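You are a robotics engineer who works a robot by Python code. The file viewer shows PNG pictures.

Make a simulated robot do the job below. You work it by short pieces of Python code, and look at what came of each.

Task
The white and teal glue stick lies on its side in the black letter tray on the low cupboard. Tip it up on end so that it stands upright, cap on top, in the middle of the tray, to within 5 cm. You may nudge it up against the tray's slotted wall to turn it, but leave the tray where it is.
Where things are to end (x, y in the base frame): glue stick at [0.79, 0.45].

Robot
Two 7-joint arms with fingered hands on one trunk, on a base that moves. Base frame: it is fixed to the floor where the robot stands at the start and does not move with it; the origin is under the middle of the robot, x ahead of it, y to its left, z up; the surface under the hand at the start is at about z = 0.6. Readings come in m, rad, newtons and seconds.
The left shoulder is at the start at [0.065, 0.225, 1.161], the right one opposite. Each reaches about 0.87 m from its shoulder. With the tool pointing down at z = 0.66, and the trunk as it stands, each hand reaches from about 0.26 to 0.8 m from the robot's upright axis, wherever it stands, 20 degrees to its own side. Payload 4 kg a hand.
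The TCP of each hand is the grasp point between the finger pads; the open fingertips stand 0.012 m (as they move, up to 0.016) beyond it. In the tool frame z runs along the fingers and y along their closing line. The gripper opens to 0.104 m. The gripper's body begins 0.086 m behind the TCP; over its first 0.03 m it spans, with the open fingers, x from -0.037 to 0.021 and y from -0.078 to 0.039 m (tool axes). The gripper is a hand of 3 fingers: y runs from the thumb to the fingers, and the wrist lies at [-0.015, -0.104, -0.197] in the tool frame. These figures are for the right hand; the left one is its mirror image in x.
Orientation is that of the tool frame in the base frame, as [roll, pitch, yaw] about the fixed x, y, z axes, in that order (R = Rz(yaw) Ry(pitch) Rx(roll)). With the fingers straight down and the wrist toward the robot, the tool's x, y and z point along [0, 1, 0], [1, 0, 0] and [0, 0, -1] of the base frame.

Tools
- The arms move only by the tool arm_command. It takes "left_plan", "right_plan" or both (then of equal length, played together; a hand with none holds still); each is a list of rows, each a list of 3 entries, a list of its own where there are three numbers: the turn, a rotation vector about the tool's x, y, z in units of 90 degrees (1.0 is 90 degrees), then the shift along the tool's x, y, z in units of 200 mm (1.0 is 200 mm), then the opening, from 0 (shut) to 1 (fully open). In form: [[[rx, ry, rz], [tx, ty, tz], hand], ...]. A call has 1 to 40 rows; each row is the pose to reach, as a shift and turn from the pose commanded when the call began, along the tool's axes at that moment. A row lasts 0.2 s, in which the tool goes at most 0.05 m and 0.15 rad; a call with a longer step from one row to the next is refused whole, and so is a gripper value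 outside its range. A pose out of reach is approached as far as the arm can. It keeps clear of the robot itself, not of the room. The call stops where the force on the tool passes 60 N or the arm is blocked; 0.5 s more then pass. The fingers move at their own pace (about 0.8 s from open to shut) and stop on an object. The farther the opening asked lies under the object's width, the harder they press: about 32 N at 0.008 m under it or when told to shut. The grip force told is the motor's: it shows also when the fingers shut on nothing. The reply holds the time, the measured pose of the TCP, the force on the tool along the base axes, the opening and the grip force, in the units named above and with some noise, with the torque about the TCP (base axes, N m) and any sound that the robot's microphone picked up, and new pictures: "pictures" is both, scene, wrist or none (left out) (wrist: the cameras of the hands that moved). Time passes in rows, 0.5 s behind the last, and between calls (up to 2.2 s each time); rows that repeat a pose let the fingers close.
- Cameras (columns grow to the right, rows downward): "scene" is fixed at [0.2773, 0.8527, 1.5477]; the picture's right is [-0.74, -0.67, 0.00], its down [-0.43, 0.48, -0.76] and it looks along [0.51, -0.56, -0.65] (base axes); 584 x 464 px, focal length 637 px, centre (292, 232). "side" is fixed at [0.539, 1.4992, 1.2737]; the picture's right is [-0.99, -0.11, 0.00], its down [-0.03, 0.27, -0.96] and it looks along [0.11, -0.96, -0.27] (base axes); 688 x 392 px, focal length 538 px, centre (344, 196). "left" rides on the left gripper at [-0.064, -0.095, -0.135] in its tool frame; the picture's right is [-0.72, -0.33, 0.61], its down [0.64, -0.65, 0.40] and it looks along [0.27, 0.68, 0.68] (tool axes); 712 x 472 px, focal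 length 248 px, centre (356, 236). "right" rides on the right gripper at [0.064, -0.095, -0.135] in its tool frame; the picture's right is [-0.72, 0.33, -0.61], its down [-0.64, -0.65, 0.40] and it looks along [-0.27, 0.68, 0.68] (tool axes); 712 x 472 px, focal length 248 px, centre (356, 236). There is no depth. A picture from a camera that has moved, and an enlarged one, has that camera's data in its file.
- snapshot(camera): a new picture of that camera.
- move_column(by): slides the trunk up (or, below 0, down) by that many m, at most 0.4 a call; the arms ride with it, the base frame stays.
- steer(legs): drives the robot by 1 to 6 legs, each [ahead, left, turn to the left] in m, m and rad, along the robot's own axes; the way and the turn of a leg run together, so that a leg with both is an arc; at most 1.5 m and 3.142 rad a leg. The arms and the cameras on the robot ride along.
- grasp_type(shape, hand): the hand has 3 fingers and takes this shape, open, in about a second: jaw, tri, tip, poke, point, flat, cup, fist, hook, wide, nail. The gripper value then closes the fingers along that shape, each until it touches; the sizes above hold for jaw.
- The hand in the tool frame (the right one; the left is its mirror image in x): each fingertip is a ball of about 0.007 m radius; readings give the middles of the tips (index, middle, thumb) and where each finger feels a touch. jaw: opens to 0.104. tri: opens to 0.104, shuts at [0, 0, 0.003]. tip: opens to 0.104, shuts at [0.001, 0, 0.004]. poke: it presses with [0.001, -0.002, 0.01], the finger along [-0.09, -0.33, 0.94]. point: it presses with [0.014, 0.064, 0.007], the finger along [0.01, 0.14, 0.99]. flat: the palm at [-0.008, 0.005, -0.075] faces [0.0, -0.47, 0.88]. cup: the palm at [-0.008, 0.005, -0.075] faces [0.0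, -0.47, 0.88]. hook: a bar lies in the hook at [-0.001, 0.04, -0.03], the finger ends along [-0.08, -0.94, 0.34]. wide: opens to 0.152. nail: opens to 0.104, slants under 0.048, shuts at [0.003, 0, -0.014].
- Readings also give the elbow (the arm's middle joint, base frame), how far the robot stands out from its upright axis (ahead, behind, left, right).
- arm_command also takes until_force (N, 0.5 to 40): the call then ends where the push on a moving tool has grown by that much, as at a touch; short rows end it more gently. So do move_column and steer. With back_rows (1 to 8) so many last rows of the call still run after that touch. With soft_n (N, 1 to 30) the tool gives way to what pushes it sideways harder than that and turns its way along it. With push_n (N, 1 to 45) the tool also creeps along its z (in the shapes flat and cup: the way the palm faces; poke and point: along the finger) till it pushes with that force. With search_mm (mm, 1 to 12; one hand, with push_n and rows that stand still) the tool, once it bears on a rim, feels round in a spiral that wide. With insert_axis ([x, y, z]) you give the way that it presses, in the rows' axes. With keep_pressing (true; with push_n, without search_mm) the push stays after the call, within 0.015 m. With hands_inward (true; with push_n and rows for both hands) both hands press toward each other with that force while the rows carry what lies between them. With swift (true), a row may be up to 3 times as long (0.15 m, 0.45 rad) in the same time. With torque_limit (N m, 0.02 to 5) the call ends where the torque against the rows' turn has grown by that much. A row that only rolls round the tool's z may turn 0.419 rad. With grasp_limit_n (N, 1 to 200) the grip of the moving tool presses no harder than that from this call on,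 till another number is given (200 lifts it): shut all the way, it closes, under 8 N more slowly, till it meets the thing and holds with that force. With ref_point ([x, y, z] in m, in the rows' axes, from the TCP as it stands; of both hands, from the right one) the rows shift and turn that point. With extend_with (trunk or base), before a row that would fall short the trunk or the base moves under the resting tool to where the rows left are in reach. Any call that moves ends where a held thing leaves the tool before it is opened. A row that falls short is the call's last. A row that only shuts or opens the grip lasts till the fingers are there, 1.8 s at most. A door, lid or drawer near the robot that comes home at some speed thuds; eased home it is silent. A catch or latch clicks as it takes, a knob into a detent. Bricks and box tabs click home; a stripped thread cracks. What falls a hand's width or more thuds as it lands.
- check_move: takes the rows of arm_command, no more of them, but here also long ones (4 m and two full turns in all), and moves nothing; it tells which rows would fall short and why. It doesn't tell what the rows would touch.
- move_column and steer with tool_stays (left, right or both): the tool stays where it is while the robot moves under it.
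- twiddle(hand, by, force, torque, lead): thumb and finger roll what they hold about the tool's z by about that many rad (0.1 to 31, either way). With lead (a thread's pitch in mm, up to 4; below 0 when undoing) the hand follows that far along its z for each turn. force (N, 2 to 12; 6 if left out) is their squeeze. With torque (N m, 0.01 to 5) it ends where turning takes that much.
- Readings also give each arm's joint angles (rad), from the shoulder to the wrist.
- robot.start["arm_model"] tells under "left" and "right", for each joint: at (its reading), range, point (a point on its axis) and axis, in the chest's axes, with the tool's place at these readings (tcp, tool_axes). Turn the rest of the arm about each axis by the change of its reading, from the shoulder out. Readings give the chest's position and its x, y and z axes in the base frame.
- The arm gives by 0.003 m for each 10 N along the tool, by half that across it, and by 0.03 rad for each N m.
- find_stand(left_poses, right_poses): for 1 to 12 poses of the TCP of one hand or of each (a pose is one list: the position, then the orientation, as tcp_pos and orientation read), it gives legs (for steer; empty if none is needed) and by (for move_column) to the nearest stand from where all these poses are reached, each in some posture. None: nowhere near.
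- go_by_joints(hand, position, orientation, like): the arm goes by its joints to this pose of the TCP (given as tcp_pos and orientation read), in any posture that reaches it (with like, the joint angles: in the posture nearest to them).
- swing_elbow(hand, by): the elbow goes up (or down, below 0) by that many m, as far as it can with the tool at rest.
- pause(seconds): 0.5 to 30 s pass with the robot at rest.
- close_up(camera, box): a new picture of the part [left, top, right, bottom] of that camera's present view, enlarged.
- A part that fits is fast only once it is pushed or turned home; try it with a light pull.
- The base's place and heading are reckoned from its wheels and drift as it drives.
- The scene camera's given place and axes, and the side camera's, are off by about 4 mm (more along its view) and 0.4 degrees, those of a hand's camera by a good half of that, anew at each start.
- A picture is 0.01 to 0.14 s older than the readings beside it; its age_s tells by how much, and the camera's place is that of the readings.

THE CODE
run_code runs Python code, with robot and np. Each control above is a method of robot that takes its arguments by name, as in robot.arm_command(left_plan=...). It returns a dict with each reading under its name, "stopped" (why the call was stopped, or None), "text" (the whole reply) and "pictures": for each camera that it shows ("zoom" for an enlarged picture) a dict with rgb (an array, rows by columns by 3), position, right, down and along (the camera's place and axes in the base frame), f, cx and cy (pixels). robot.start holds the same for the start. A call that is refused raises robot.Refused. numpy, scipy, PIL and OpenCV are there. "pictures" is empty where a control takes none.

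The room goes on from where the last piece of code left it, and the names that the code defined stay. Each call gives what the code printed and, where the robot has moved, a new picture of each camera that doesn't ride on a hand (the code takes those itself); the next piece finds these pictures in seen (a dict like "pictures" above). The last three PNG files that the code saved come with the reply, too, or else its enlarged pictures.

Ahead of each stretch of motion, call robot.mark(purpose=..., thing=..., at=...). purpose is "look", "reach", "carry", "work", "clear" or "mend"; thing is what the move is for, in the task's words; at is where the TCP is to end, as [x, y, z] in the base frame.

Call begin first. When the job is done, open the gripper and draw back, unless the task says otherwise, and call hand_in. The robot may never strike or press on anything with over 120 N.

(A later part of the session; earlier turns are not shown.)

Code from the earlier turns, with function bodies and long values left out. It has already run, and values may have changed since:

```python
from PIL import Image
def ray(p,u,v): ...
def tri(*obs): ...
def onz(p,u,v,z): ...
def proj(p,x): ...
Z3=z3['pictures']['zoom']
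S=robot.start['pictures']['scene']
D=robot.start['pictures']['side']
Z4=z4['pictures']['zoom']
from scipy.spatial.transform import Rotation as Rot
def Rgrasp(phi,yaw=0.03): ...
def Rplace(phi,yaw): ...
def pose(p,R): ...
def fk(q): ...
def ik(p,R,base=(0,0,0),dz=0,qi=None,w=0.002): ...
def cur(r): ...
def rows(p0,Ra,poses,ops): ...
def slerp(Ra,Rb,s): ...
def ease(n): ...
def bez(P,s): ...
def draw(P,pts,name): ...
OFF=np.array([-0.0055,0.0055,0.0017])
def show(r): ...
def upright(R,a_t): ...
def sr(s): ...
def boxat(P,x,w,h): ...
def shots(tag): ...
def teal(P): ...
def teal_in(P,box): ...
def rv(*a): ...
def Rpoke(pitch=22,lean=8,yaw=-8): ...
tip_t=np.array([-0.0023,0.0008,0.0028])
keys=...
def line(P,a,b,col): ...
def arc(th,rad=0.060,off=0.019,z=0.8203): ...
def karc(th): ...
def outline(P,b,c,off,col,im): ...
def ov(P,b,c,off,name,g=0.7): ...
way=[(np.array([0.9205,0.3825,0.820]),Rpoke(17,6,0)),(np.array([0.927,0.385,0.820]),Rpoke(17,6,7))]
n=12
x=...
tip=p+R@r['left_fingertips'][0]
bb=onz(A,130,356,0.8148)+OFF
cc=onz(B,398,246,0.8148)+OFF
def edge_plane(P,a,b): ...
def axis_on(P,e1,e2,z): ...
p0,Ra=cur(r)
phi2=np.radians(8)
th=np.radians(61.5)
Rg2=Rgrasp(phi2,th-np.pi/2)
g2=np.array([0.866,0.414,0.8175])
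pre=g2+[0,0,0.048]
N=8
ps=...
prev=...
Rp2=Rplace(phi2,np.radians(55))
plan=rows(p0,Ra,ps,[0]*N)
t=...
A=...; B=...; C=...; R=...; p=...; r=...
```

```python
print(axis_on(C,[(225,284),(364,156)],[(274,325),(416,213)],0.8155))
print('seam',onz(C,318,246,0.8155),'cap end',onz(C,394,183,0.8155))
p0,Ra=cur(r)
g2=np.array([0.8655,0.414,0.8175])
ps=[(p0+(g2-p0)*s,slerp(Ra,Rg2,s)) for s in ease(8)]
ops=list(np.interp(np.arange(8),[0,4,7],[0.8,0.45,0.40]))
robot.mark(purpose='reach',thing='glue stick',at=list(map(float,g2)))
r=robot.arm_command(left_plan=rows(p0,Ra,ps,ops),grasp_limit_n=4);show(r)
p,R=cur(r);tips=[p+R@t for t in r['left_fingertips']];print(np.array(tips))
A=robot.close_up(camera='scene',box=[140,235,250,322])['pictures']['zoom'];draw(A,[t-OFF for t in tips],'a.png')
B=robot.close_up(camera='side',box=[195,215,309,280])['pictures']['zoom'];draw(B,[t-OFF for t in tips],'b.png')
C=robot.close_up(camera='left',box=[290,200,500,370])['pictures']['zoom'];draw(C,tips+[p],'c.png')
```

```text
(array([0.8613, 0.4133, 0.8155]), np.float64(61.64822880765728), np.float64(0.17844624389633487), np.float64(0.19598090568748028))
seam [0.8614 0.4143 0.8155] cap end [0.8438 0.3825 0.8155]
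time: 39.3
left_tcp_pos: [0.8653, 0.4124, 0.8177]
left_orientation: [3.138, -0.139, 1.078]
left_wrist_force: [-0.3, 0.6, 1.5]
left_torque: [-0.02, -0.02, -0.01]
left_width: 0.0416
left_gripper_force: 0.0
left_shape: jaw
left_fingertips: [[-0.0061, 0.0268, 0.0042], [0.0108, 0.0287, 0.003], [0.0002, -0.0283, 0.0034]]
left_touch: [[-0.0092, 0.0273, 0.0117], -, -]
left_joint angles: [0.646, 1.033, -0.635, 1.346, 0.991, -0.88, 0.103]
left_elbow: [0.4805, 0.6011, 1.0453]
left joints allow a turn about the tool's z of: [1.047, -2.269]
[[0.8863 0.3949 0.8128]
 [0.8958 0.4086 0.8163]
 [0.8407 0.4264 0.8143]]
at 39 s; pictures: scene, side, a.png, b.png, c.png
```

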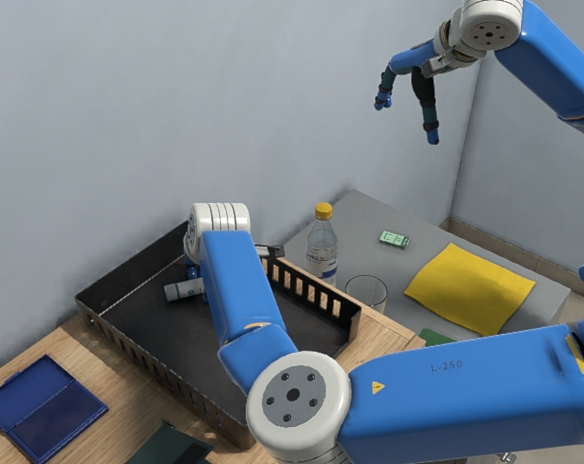

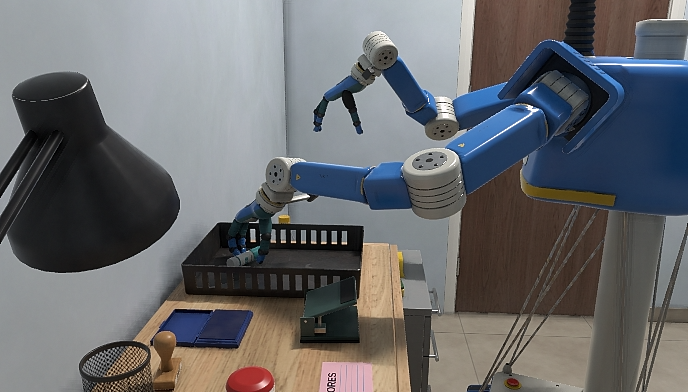

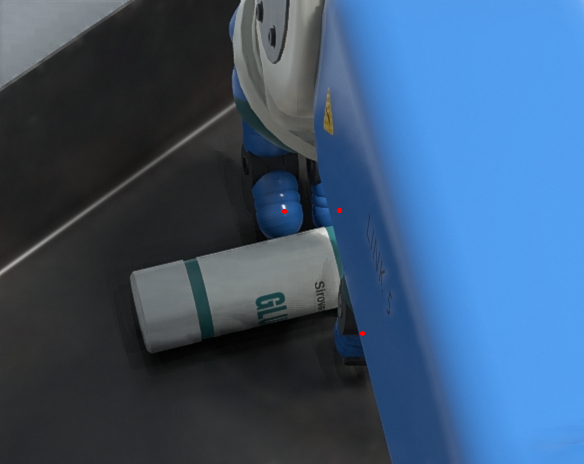

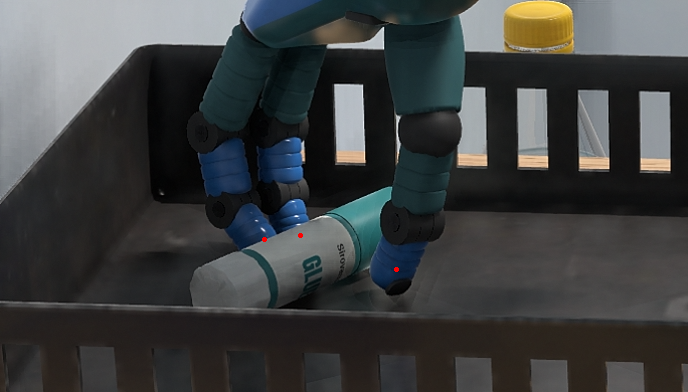

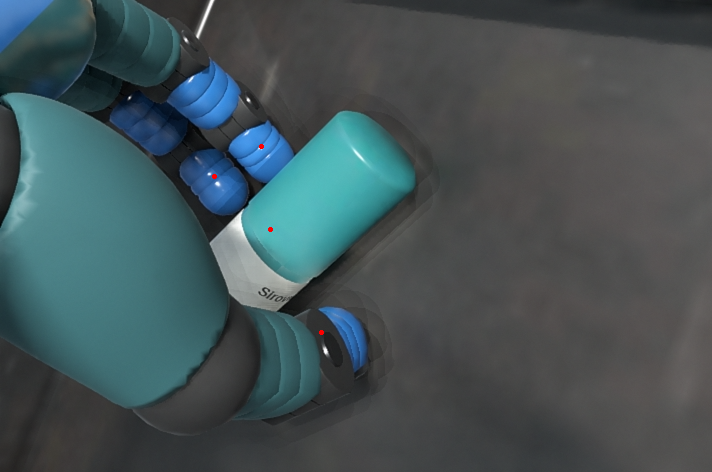

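```python
pg,Ra=cur(r)
ax0=np.array([-np.cos(th),-np.sin(th),0])
def plan_carry(p0,Ra,N=23,gap=0.018):
    ax_t=Ra.T@ax0;be_t=Ra.T@(np.array([p0[0],p0[1],0.8155])-0.058*ax0-p0)
    Rp=upright(Rplace(phi2,np.radians(60)),ax_t)
    end=np.array([0.788,0.451,0.8035+gap])-Rp@be_t
    t=np.arange(1,N+1)/N
    # turn: trapezoid speed, from row 2 to the last
    v=np.clip(np.minimum((np.arange(N)-1.0)/3.5,(N-np.arange(N)-0.5)/4.0),0,1);u=np.cumsum(v)/v.sum()
    ps=[(bez([p0,p0+[0,0,0.06],[0.81,0.443,0.895],end],s),slerp(Ra,Rp,w)) for s,w in zip(0.35*t+0.65*ease(N),u)]
    return ps,ax_t,be_t,Rp,end
ps,ax_t,be_t,Rp,end=plan_carry(pg,Ra)
prev=Ra
for p,R in ps:
    print(p,'base',p+R@be_t,'flange',p+R@keys['flange'],'wrist',p+R@keys['wrist'],round(np.linalg.norm(Rot.from_matrix(prev.T@R).as_rotvec()),3));prev=R
print(robot.check_move(left_plan=rows(pg,Ra,ps+[(end-[0,0,0.02],Rp)],[0]*(len(ps)+1)))['text'])
print(end-[0,0,0.018]+Rp@keys['flange'],end-[0,0,0.018]+Rp@keys['wrist'])
```

```text
[0.8652 0.4124 0.821 ] base [0.8929 0.4634 0.8188] flange [0.7983 0.4412 0.9744] wrist [0.7671 0.4511 1.0178] 0.0
[0.865  0.4126 0.8254] base [0.8927 0.4635 0.8232] flange [0.7981 0.4413 0.9788] wrist [0.7669 0.4512 1.0222] 0.0
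[0.8644 0.4129 0.8306] base [0.8911 0.4643 0.8273] flange [0.7958 0.4444 0.9827] wrist [0.764  0.4548 1.0256] 0.034
[0.8633 0.4135 0.8364] base [0.8881 0.4657 0.8307] flange [0.7912 0.4503 0.9856] wrist [0.7584 0.4617 1.0275] 0.067
[0.8616 0.4144 0.8425] base [0.8836 0.4673 0.8332] flange [0.7839 0.4586 0.9868] wrist [0.7495 0.4713 1.027 ] 0.101
[0.8593 0.4157 0.8488] base [0.878  0.4689 0.835 ] flange [0.7747 0.4675 0.9865] wrist [0.7384 0.4815 1.0246] 0.117
[0.8563 0.4173 0.8549] base [0.8718 0.4702 0.8367] flange [0.7644 0.4756 0.9853] wrist [0.7262 0.4906 1.021 ] 0.117
[0.8525 0.4194 0.8607] base [0.865  0.4713 0.838 ] flange [0.7533 0.483  0.983 ] wrist [0.7132 0.4985 1.0163] 0.117
[0.848  0.4218 0.8661] base [0.8578 0.4721 0.839 ] flange [0.7414 0.4894 0.9796] wrist [0.6994 0.5051 1.0104] 0.117
[0.843  0.4244 0.871 ] base [0.8503 0.4726 0.8394] flange [0.7289 0.4948 0.9751] wrist [0.6851 0.5103 1.0034] 0.117
[0.8375 0.4273 0.8751] base [0.8425 0.4728 0.8394] flange [0.7161 0.499  0.9697] wrist [0.6705 0.514  0.9953] 0.117
[0.8317 0.4304 0.8785] base [0.8347 0.4726 0.8388] flange [0.7032 0.5019 0.9632] wrist [0.656  0.5161 0.9863] 0.117
[0.8258 0.4334 0.8812] base [0.8271 0.472  0.8378] flange [0.6904 0.5035 0.9558] wrist [0.6417 0.5166 0.9764] 0.117
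[0.8198 0.4365 0.8831] base [0.8199 0.4709 0.8363] flange [0.678  0.5037 0.9478] wrist [0.628  0.5152 0.9659] 0.117
[0.8141 0.4394 0.8843] base [0.8132 0.4693 0.8345] flange [0.6663 0.5024 0.9392] wrist [0.6152 0.5121 0.955 ] 0.117
[0.8086 0.442  0.8848] base [0.8073 0.4671 0.8325] flange [0.6555 0.4997 0.9302] wrist [0.6034 0.5073 0.9439] 0.117
[0.8036 0.4444 0.8848] base [0.8021 0.4645 0.8303] flange [0.6458 0.4954 0.9211] wrist [0.5929 0.5007 0.9328] 0.117
[0.7991 0.4465 0.8843] base [0.798  0.4614 0.8282] flange [0.6373 0.4898 0.9121] wrist [0.5839 0.4925 0.9221] 0.117
[0.7953 0.4483 0.8835] base [0.7947 0.4578 0.8262] flange [0.6303 0.4828 0.9034] wrist [0.5765 0.4827 0.9119] 0.117
[0.792  0.4497 0.8825] base [0.7924 0.4545 0.8246] flange [0.6249 0.4758 0.8961] wrist [0.571  0.4732 0.9035] 0.103
[0.7895 0.4508 0.8814] base [0.7906 0.4523 0.8234] flange [0.6211 0.4705 0.891 ] wrist [0.5673 0.4661 0.8977] 0.073
[0.7875 0.4516 0.8803] base [0.7892 0.4511 0.8223] flange [0.6186 0.4674 0.8877] wrist [0.5649 0.4619 0.894 ] 0.044
[0.7861 0.4521 0.8795] base [0.788  0.451  0.8215] flange [0.6171 0.4666 0.8861] wrist [0.5634 0.4607 0.8924] 0.015
every row is in reach
left fingertips at the last pose, as now bent (base frame): [[0.804, 0.475, 0.864], [0.802, 0.477, 0.847], [0.774, 0.428, 0.858]]
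[0.6171 0.4666 0.8681] [0.5634 0.4607 0.8744]
at 39 s; pictures: scene, side
```

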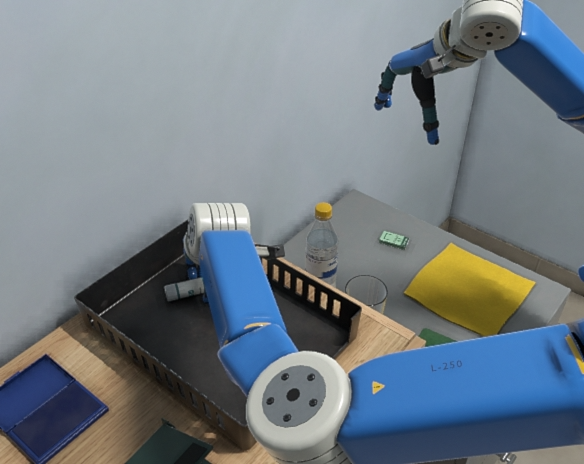

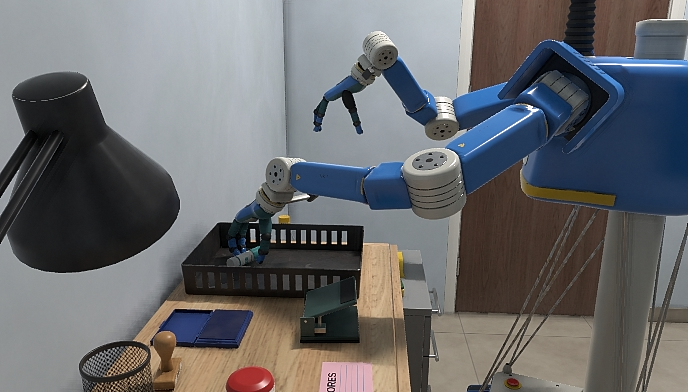

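```python
robot.mark(purpose='reach',thing='glue stick',at=list(map(float,pg)))
r=robot.arm_command(left_plan=rows(pg,Ra,[(pg+[0,0,0.0003],Ra)]*3,[0.3,0,0]),grasp_limit_n=4);show(r)
p,R=cur(r);tips=[p+R@t for t in r['left_fingertips']];print(np.array(tips))
B=robot.close_up(camera='side',box=[195,215,309,280])['pictures']['zoom']
Cg=robot.close_up(camera='left',box=[290,190,500,370])['pictures']['zoom'];pgr,Rgr=p,R
tc=r.get('left_touch');print(tc)
ok=tc is not None and all(isinstance(t,(list,tuple,np.ndarray)) and abs(abs(t[1])-0.012)<0.005 for t in tc) and 0.019<r['left_width']<0.027
if ok:
    ps,ax_t,be_t,Rp,end=plan_carry(p,R)
    robot.mark(purpose='carry',thing='glue stick',at=list(map(float,end-[0,0,0.018])))
    r=robot.arm_command(left_plan=rows(p,R,ps,[0]*len(ps)));show(r)
    p,R=cur(r)
    mid=p+R@(be_t+0.047*ax_t)
    A=robot.close_up(camera='scene',box=boxat(S,mid-OFF,110,88))['pictures']['zoom']
    B=robot.close_up(camera='side',box=boxat(D,mid-OFF,114,65))['pictures']['zoom']
    C=robot.close_up(camera='left',box=[290,190,500,370])['pictures']['zoom']
    E=robot.snapshot(camera='right')['pictures']['right']
    b_,c_=p+R@be_t,p+R@(be_t+0.096*ax_t);print(b_,c_)
    ov(A,b_,c_,OFF,'a.png');ov(B,b_,c_,OFF,'b.png')
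    Image.fromarray(np.hstack([Cg['rgb'],C['rgb']])).save('c.png')
else:
    Image.fromarray(B['rgb']).save('b.png');Image.fromarray(Cg['rgb']).save('c.png')
```

```text
time: 41.8
left_tcp_pos: [0.8649, 0.4123, 0.8182]
left_orientation: [3.136, -0.139, 1.078]
left_wrist_force: [0.6, 0.4, 2.4]
left_mean force: [-0.05, -0.15, 0.92]
left_torque: [-0.03, 0.0, 0.0]
left_width: 0.0178
left_gripper_force: 4.6
left_shape: jaw
left_fingertips: [[-0.0066, 0.0163, 0.005], [0.0095, 0.017, 0.0041], [-0.0002, -0.0184, 0.0024]]
left_touch: [[-0.0066, 0.013, 0.0067], [0.0106, 0.0123, 0.0033], [0.0007, -0.0126, 0.0018]]
left_joint angles: [0.646, 1.033, -0.634, 1.347, 0.99, -0.88, 0.105]
left_elbow: [0.4805, 0.6011, 1.0453]
left joints allow a turn about the tool's z of: [1.047, -2.269]
[[0.8765 0.3994 0.8124]
 [0.8846 0.413  0.8156]
 [0.8488 0.4211 0.8157]]
[[-0.0066, 0.013, 0.0067], [0.0106, 0.0123, 0.0033], [0.0007, -0.0126, 0.0018]]
at 42 s; pictures: scene, side, b.png, c.png
```

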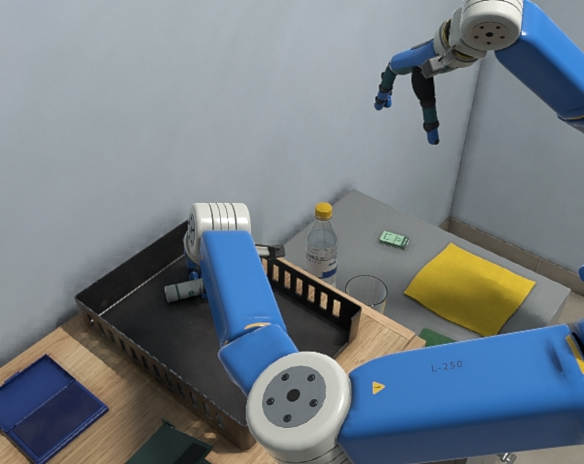

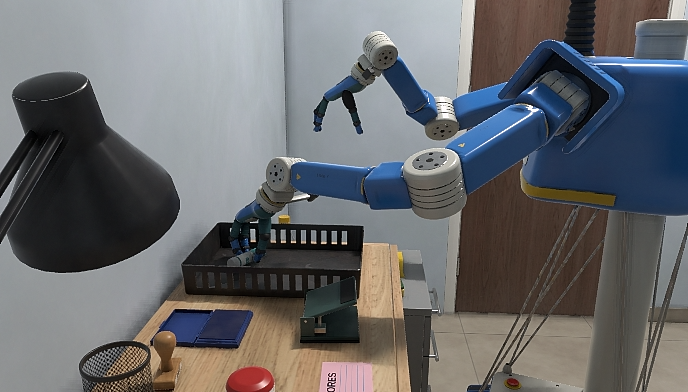

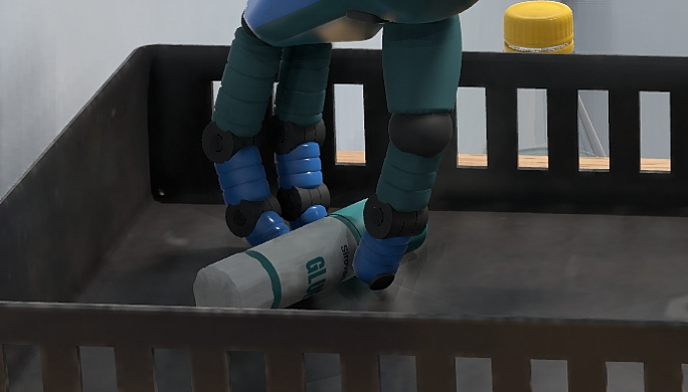

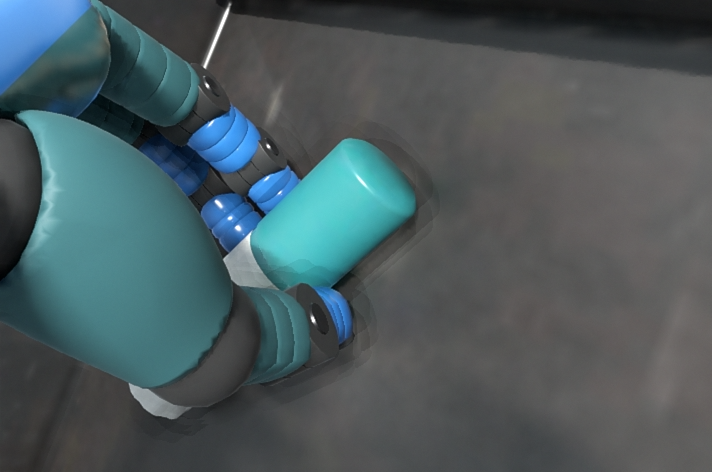

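```python
ps,ax_t,be_t,Rp,end=plan_carry(p,R)
robot.mark(purpose='carry',thing='glue stick',at=list(map(float,end-[0,0,0.018])))
r=robot.arm_command(left_plan=rows(p,R,ps,[0]*len(ps)));show(r)
p,R=cur(r)
mid=p+R@(be_t+0.047*ax_t)
A=robot.close_up(camera='scene',box=boxat(S,mid-OFF,110,88))['pictures']['zoom']
B=robot.close_up(camera='side',box=boxat(D,mid-OFF,114,65))['pictures']['zoom']
C=robot.close_up(camera='left',box=[290,190,500,370])['pictures']['zoom']
E=robot.snapshot(camera='right')['pictures']['right']
b_,c_=p+R@be_t,p+R@(be_t+0.096*ax_t);print(b_,c_)
E=robot.close_up(camera='right',box=boxat(E,mid,120,80) if min(proj(E,mid))>60 else [0,0,240,160])['pictures']['zoom']
ov(A,b_,c_,OFF,'a.png');ov(B,b_,c_,OFF,'b.png')
Image.fromarray(np.hstack([Cg['rgb'],C['rgb']])).save('c.png')
```

```text
time: 46.6
left_tcp_pos: [0.7859, 0.4547, 0.8779]
left_orientation: [-3.125, 1.425, 2.632]
left_wrist_force: [0.2, 0.3, -0.9]
left_torque: [-0.04, 0.02, -0.01]
left_width: 0.0185
left_gripper_force: 4.0
left_shape: jaw
left_fingertips: [[-0.0066, 0.0163, 0.005], [0.0095, 0.017, 0.0041], [-0.0011, -0.0184, 0.003]]
left_touch: [[-0.0056, 0.0101, 0.003], [0.0106, 0.012, 0.0039], [-0.0006, -0.0128, 0.0016]]
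left_joint angles: [-0.047, -0.031, 0.426, 1.894, 0.079, -0.384, 1.398]
left_elbow: [0.2483, 0.4109, 0.8352]
left joints allow a turn about the tool's z of: [5.236, -2.618]
[0.7879 0.4536 0.8199] [0.7884 0.4532 0.9159]
at 47 s; pictures: scene, side, a.png, b.png, c.png
```

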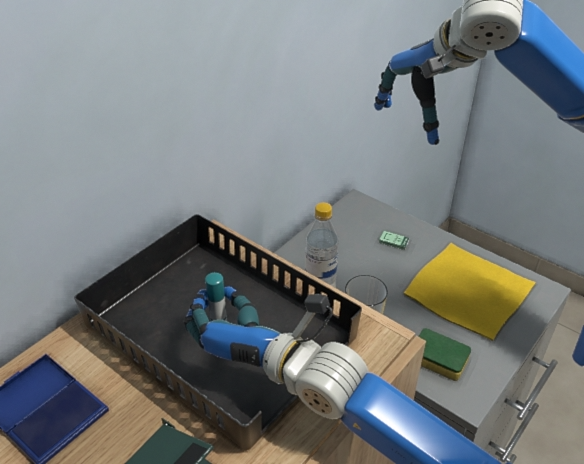

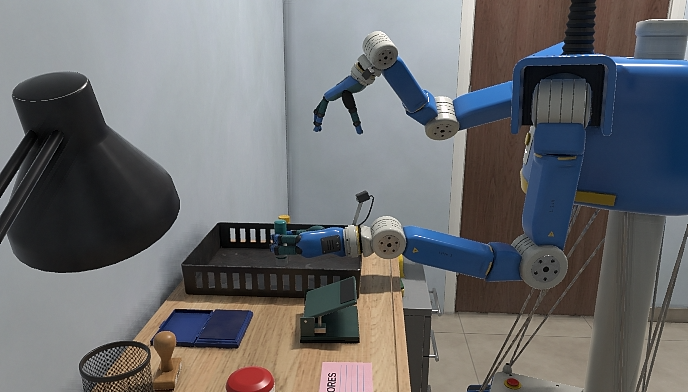

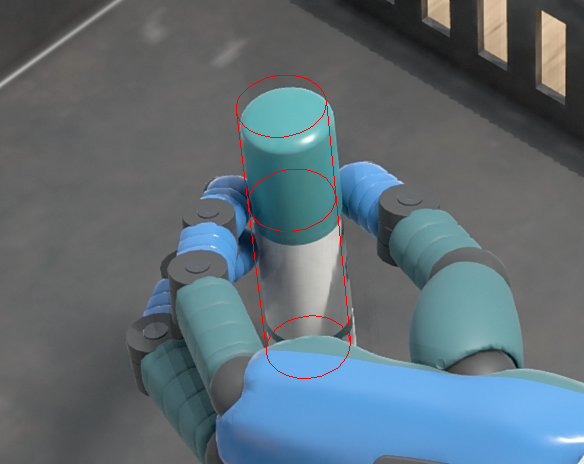

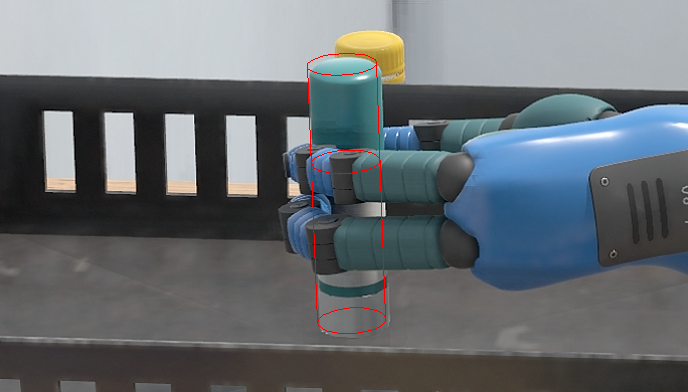

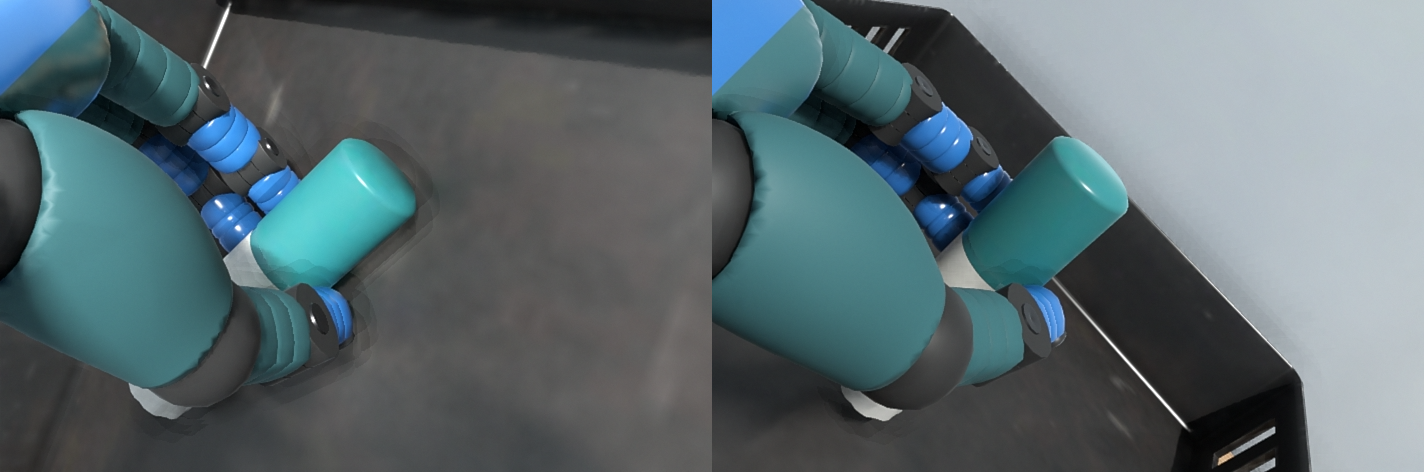

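```python
p0,Ra=cur(r)
dz=[0.004,0.008,0.011,0.0132,0.015,0.0165,0.018,0.0195]
ps=[(p0+np.array([0.001,-0.002,0])*min(1,d/0.011)-[0,0,d],Ra) for d in dz]
robot.mark(purpose='carry',thing='glue stick',at=list(map(float,p0+[0.001,-0.002,-0.016])))
r=robot.arm_command(left_plan=rows(p0,Ra,ps,[0]*len(ps)),until_force=2);show(r)
p,R=cur(r)
b_,c_=p+R@be_t,p+R@(be_t+0.096*ax_t);print(b_,c_)
mid=(b_+c_)/2
A=robot.close_up(camera='scene',box=boxat(S,mid-OFF,110,88))['pictures']['zoom']
B=robot.close_up(camera='side',box=boxat(D,mid-OFF,114,65))['pictures']['zoom']
C2=robot.close_up(camera='left',box=[290,190,500,370])['pictures']['zoom']
ov(A,b_,c_,OFF,'a.png');ov(B,b_,c_,OFF,'b.png')
Image.fromarray(np.hstack([C['rgb'],C2['rgb']])).save('c.png')
```

```text
time: 48.6
left_tcp_pos: [0.7879, 0.4527, 0.8641]
left_orientation: [-3.137, 1.427, 2.62]
left_wrist_force: [-0.4, -0.3, 0.7]
left_torque: [-0.01, -0.03, 0.03]
left_width: 0.0185
left_gripper_force: 3.9
left_shape: jaw
left_fingertips: [[-0.0066, 0.0163, 0.005], [0.0095, 0.017, 0.0041], [-0.0011, -0.0184, 0.003]]
left_touch: [[-0.0058, 0.0108, 0.0024], [0.0111, 0.0117, 0.0024], [-0.0014, -0.0126, 0.0017]]
left_joint angles: [-0.049, -0.038, 0.421, 1.854, 0.079, -0.339, 1.391]
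left_elbow: [0.2499, 0.4111, 0.8373]
left joints allow a turn about the tool's z of: [5.236, -2.618]
stopped in row 7 (left hand): the force on the tool changed by as much as was asked; the commanded pose now lies on the row's line, as far along as the tool got
[0.7901 0.4516 0.8061] [0.7903 0.4511 0.9021]
at 49 s; pictures: scene, side, a.png, b.png, c.png
```

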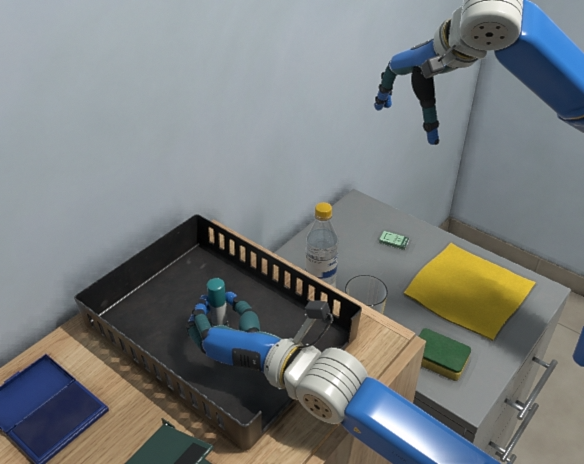

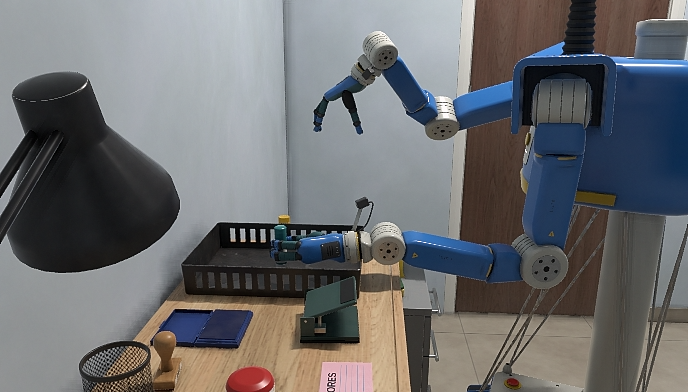

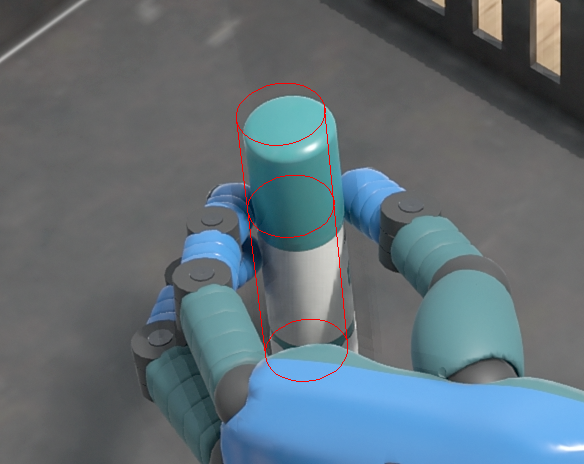

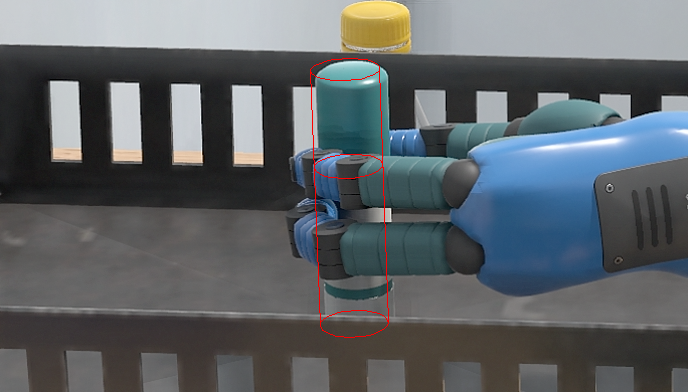

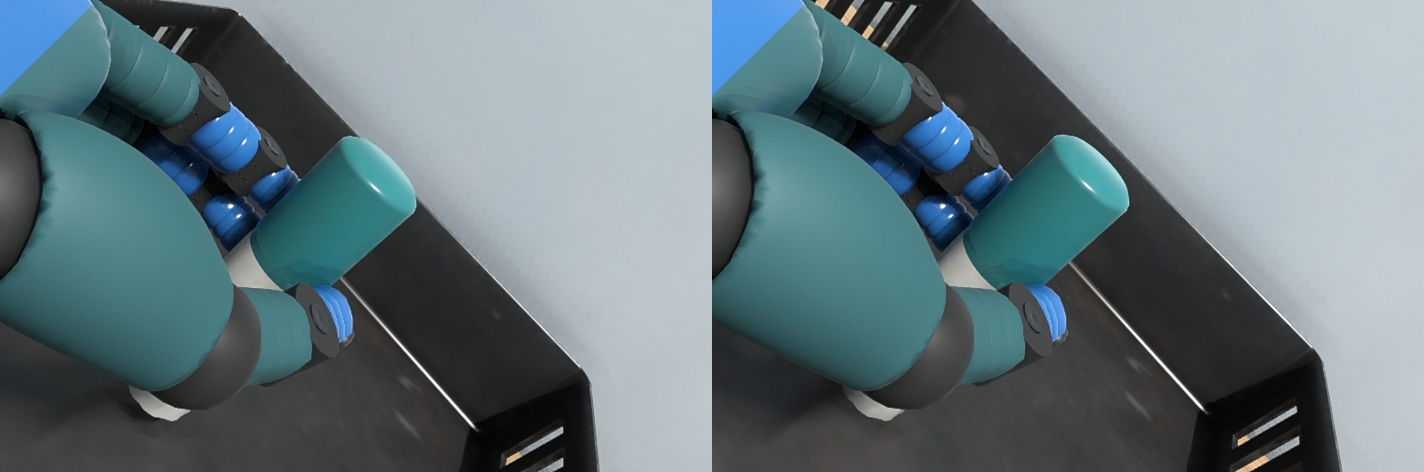

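```python
p0,Ra=cur(r)
back=-Ra[:,2]
fin=p0+0.085*back+[0,-0.01,0.12]
ps=[(p0,Ra)]*4+[(bez([p0,p0+0.045*back+[0,0,0.01],p0+0.07*back+[0,-0.005,0.06],fin],s),Ra) for s in ease(11)]
ops=[0.25,0.35,0.48,0.6]+[0.6]*6+[0.68,0.76,0.84,0.92,1.0]
plan=rows(p0,Ra,ps,ops)
t=robot.check_move(left_plan=plan)['text'];print(t,fin)
if t.startswith('every'):
    robot.mark(purpose='clear',thing='glue stick',at=list(map(float,fin)))
    r=robot.arm_command(left_plan=plan);show(r)
    A=robot.close_up(camera='scene',box=boxat(S,mid-OFF,110,88))['pictures']['zoom'];Image.fromarray(A['rgb']).save('a.png')
    B=robot.close_up(camera='side',box=boxat(D,mid-OFF,114,65))['pictures']['zoom'];Image.fromarray(B['rgb']).save('b.png')
    H=robot.snapshot(camera='left')['pictures']['left'];Image.fromarray(H['rgb']).save('h.png')
```

```text
every row is in reach
left fingertips at the last pose, as now bent (base frame): [[0.727, 0.496, 1.002], [0.724, 0.498, 0.985], [0.707, 0.467, 0.997]] [0.7152 0.485  0.9963]
time: 53.9
left_tcp_pos: [0.7139, 0.4846, 0.9955]
left_orientation: [-3.125, 1.425, 2.632]
left_wrist_force: [1.1, 0.2, -0.1]
left_torque: [-0.03, 0.0, 0.02]
left_width: 0.098
left_gripper_force: 0.0
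left_shape: jaw
left_fingertips: [[-0.0059, 0.0583, 0.0031], [0.0105, 0.0593, 0.0036], [0.0004, -0.0606, 0.0019]]
left_joint angles: [-0.227, 0.218, 0.389, 2.334, 0.058, -0.749, 1.728]
left_elbow: [0.2089, 0.5059, 0.8541]
left joints allow a turn about the tool's z of: [5.585, -1.92]
at 54 s; pictures: scene, side, a.png, b.png, h.png
```

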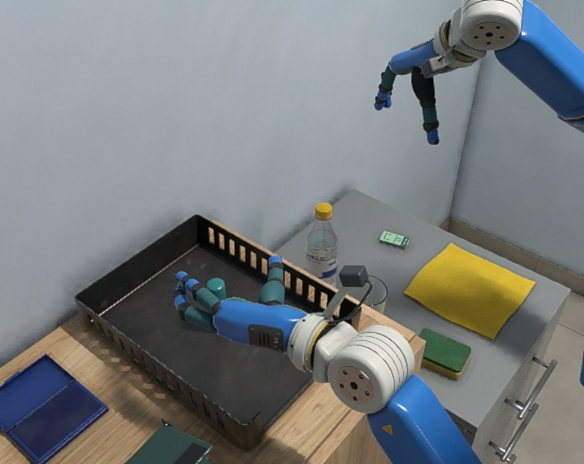

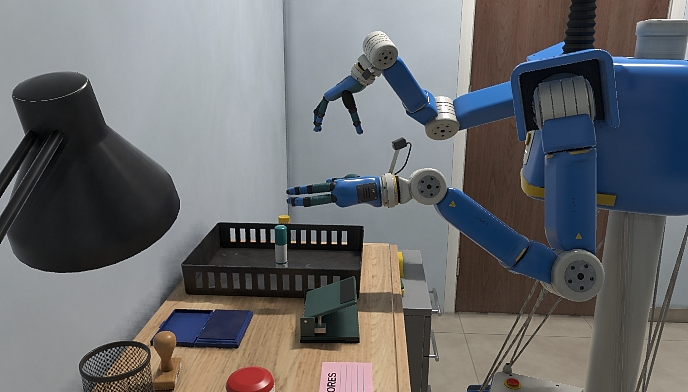

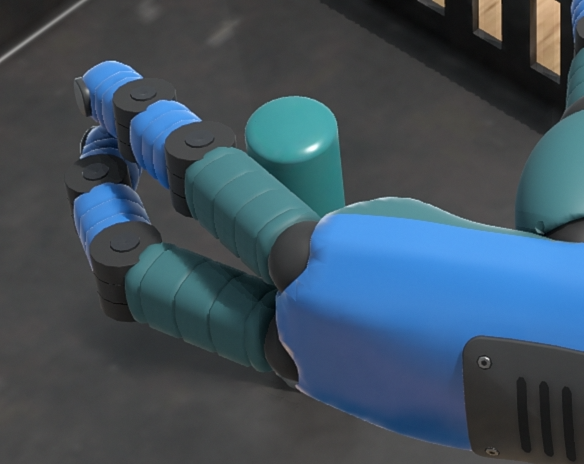

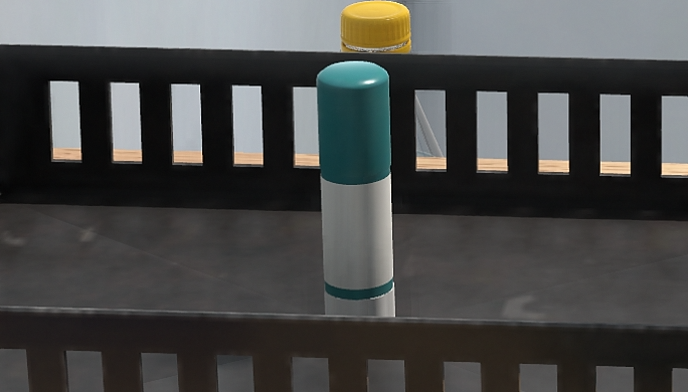

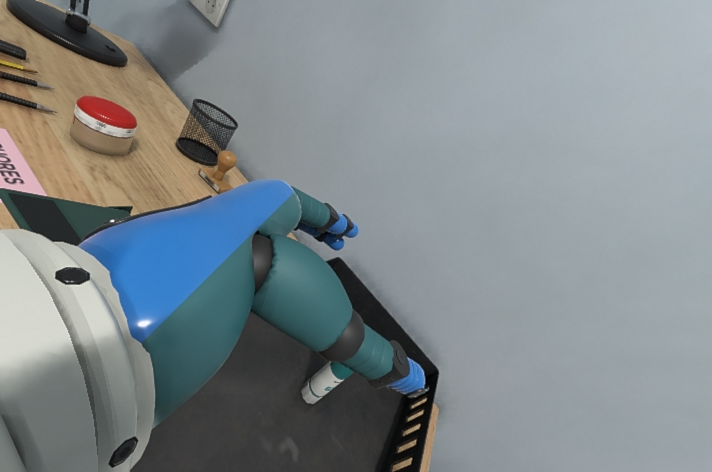

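```python
top=tri((A,291,124),(B,353,72));print('cap top',top,'off goal',np.linalg.norm(top[0][:2]-[0.79,0.45]))
Z4b=robot.close_up(camera='side',box=[170,200,410,340])['pictures']['zoom']
Z3b=robot.close_up(camera='scene',box=[60,190,380,464])['pictures']['zoom']
def diff(a,b): return np.clip(np.abs(a['rgb'].astype(int)-b['rgb'].astype(int))*3,0,255).astype(np.uint8)
Image.fromarray(np.vstack([Z4b['rgb'],diff(Z4,Z4b)])).save('d1.png')
Image.fromarray(np.hstack([Z3b['rgb'],diff(Z3,Z3b)])).save('d2.png')
```

```text
cap top (array([0.7927, 0.4454, 0.8991]), [0.0006, 0.0006]) off goal 0.005331741309698427
at 54 s; pictures: d1.png, d2.png
```

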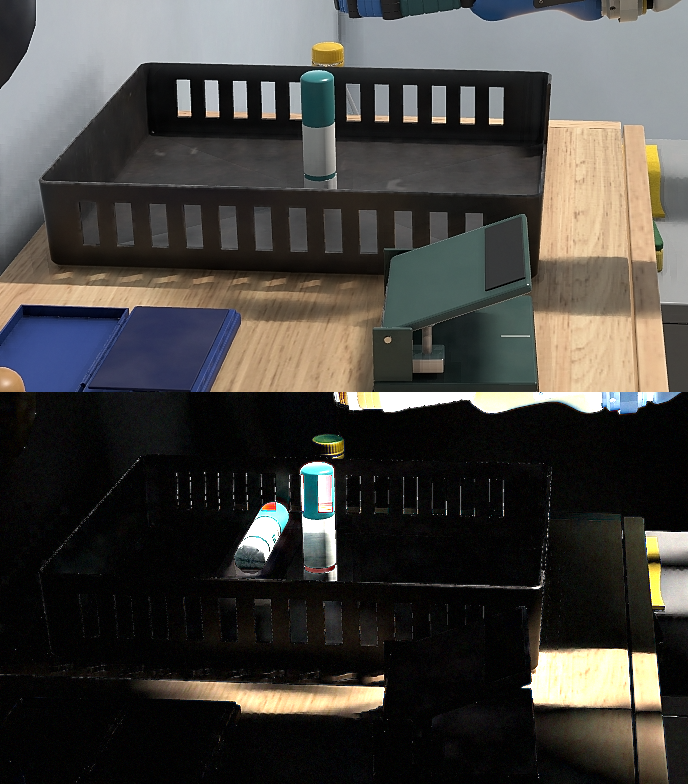

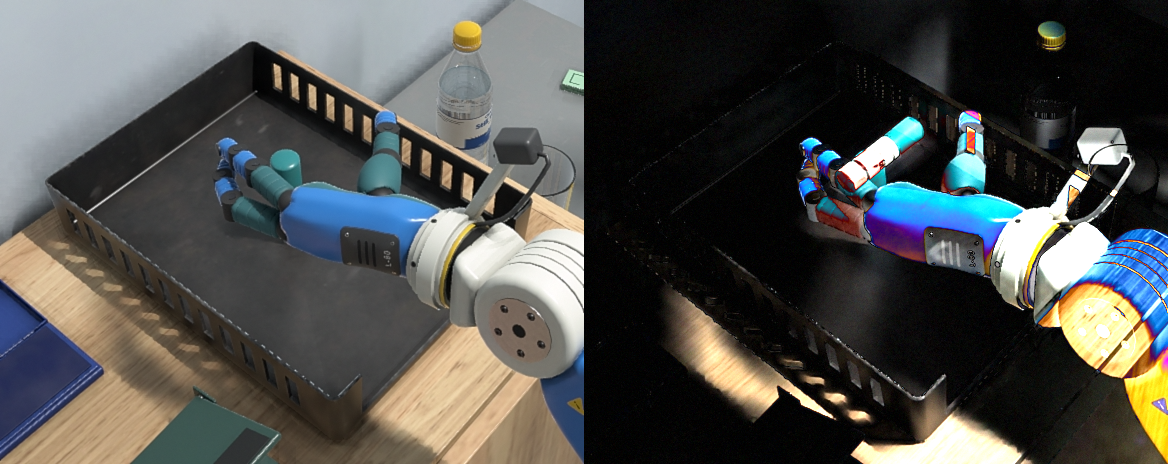

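Request:
hand_in()

```text
Handed in.
```

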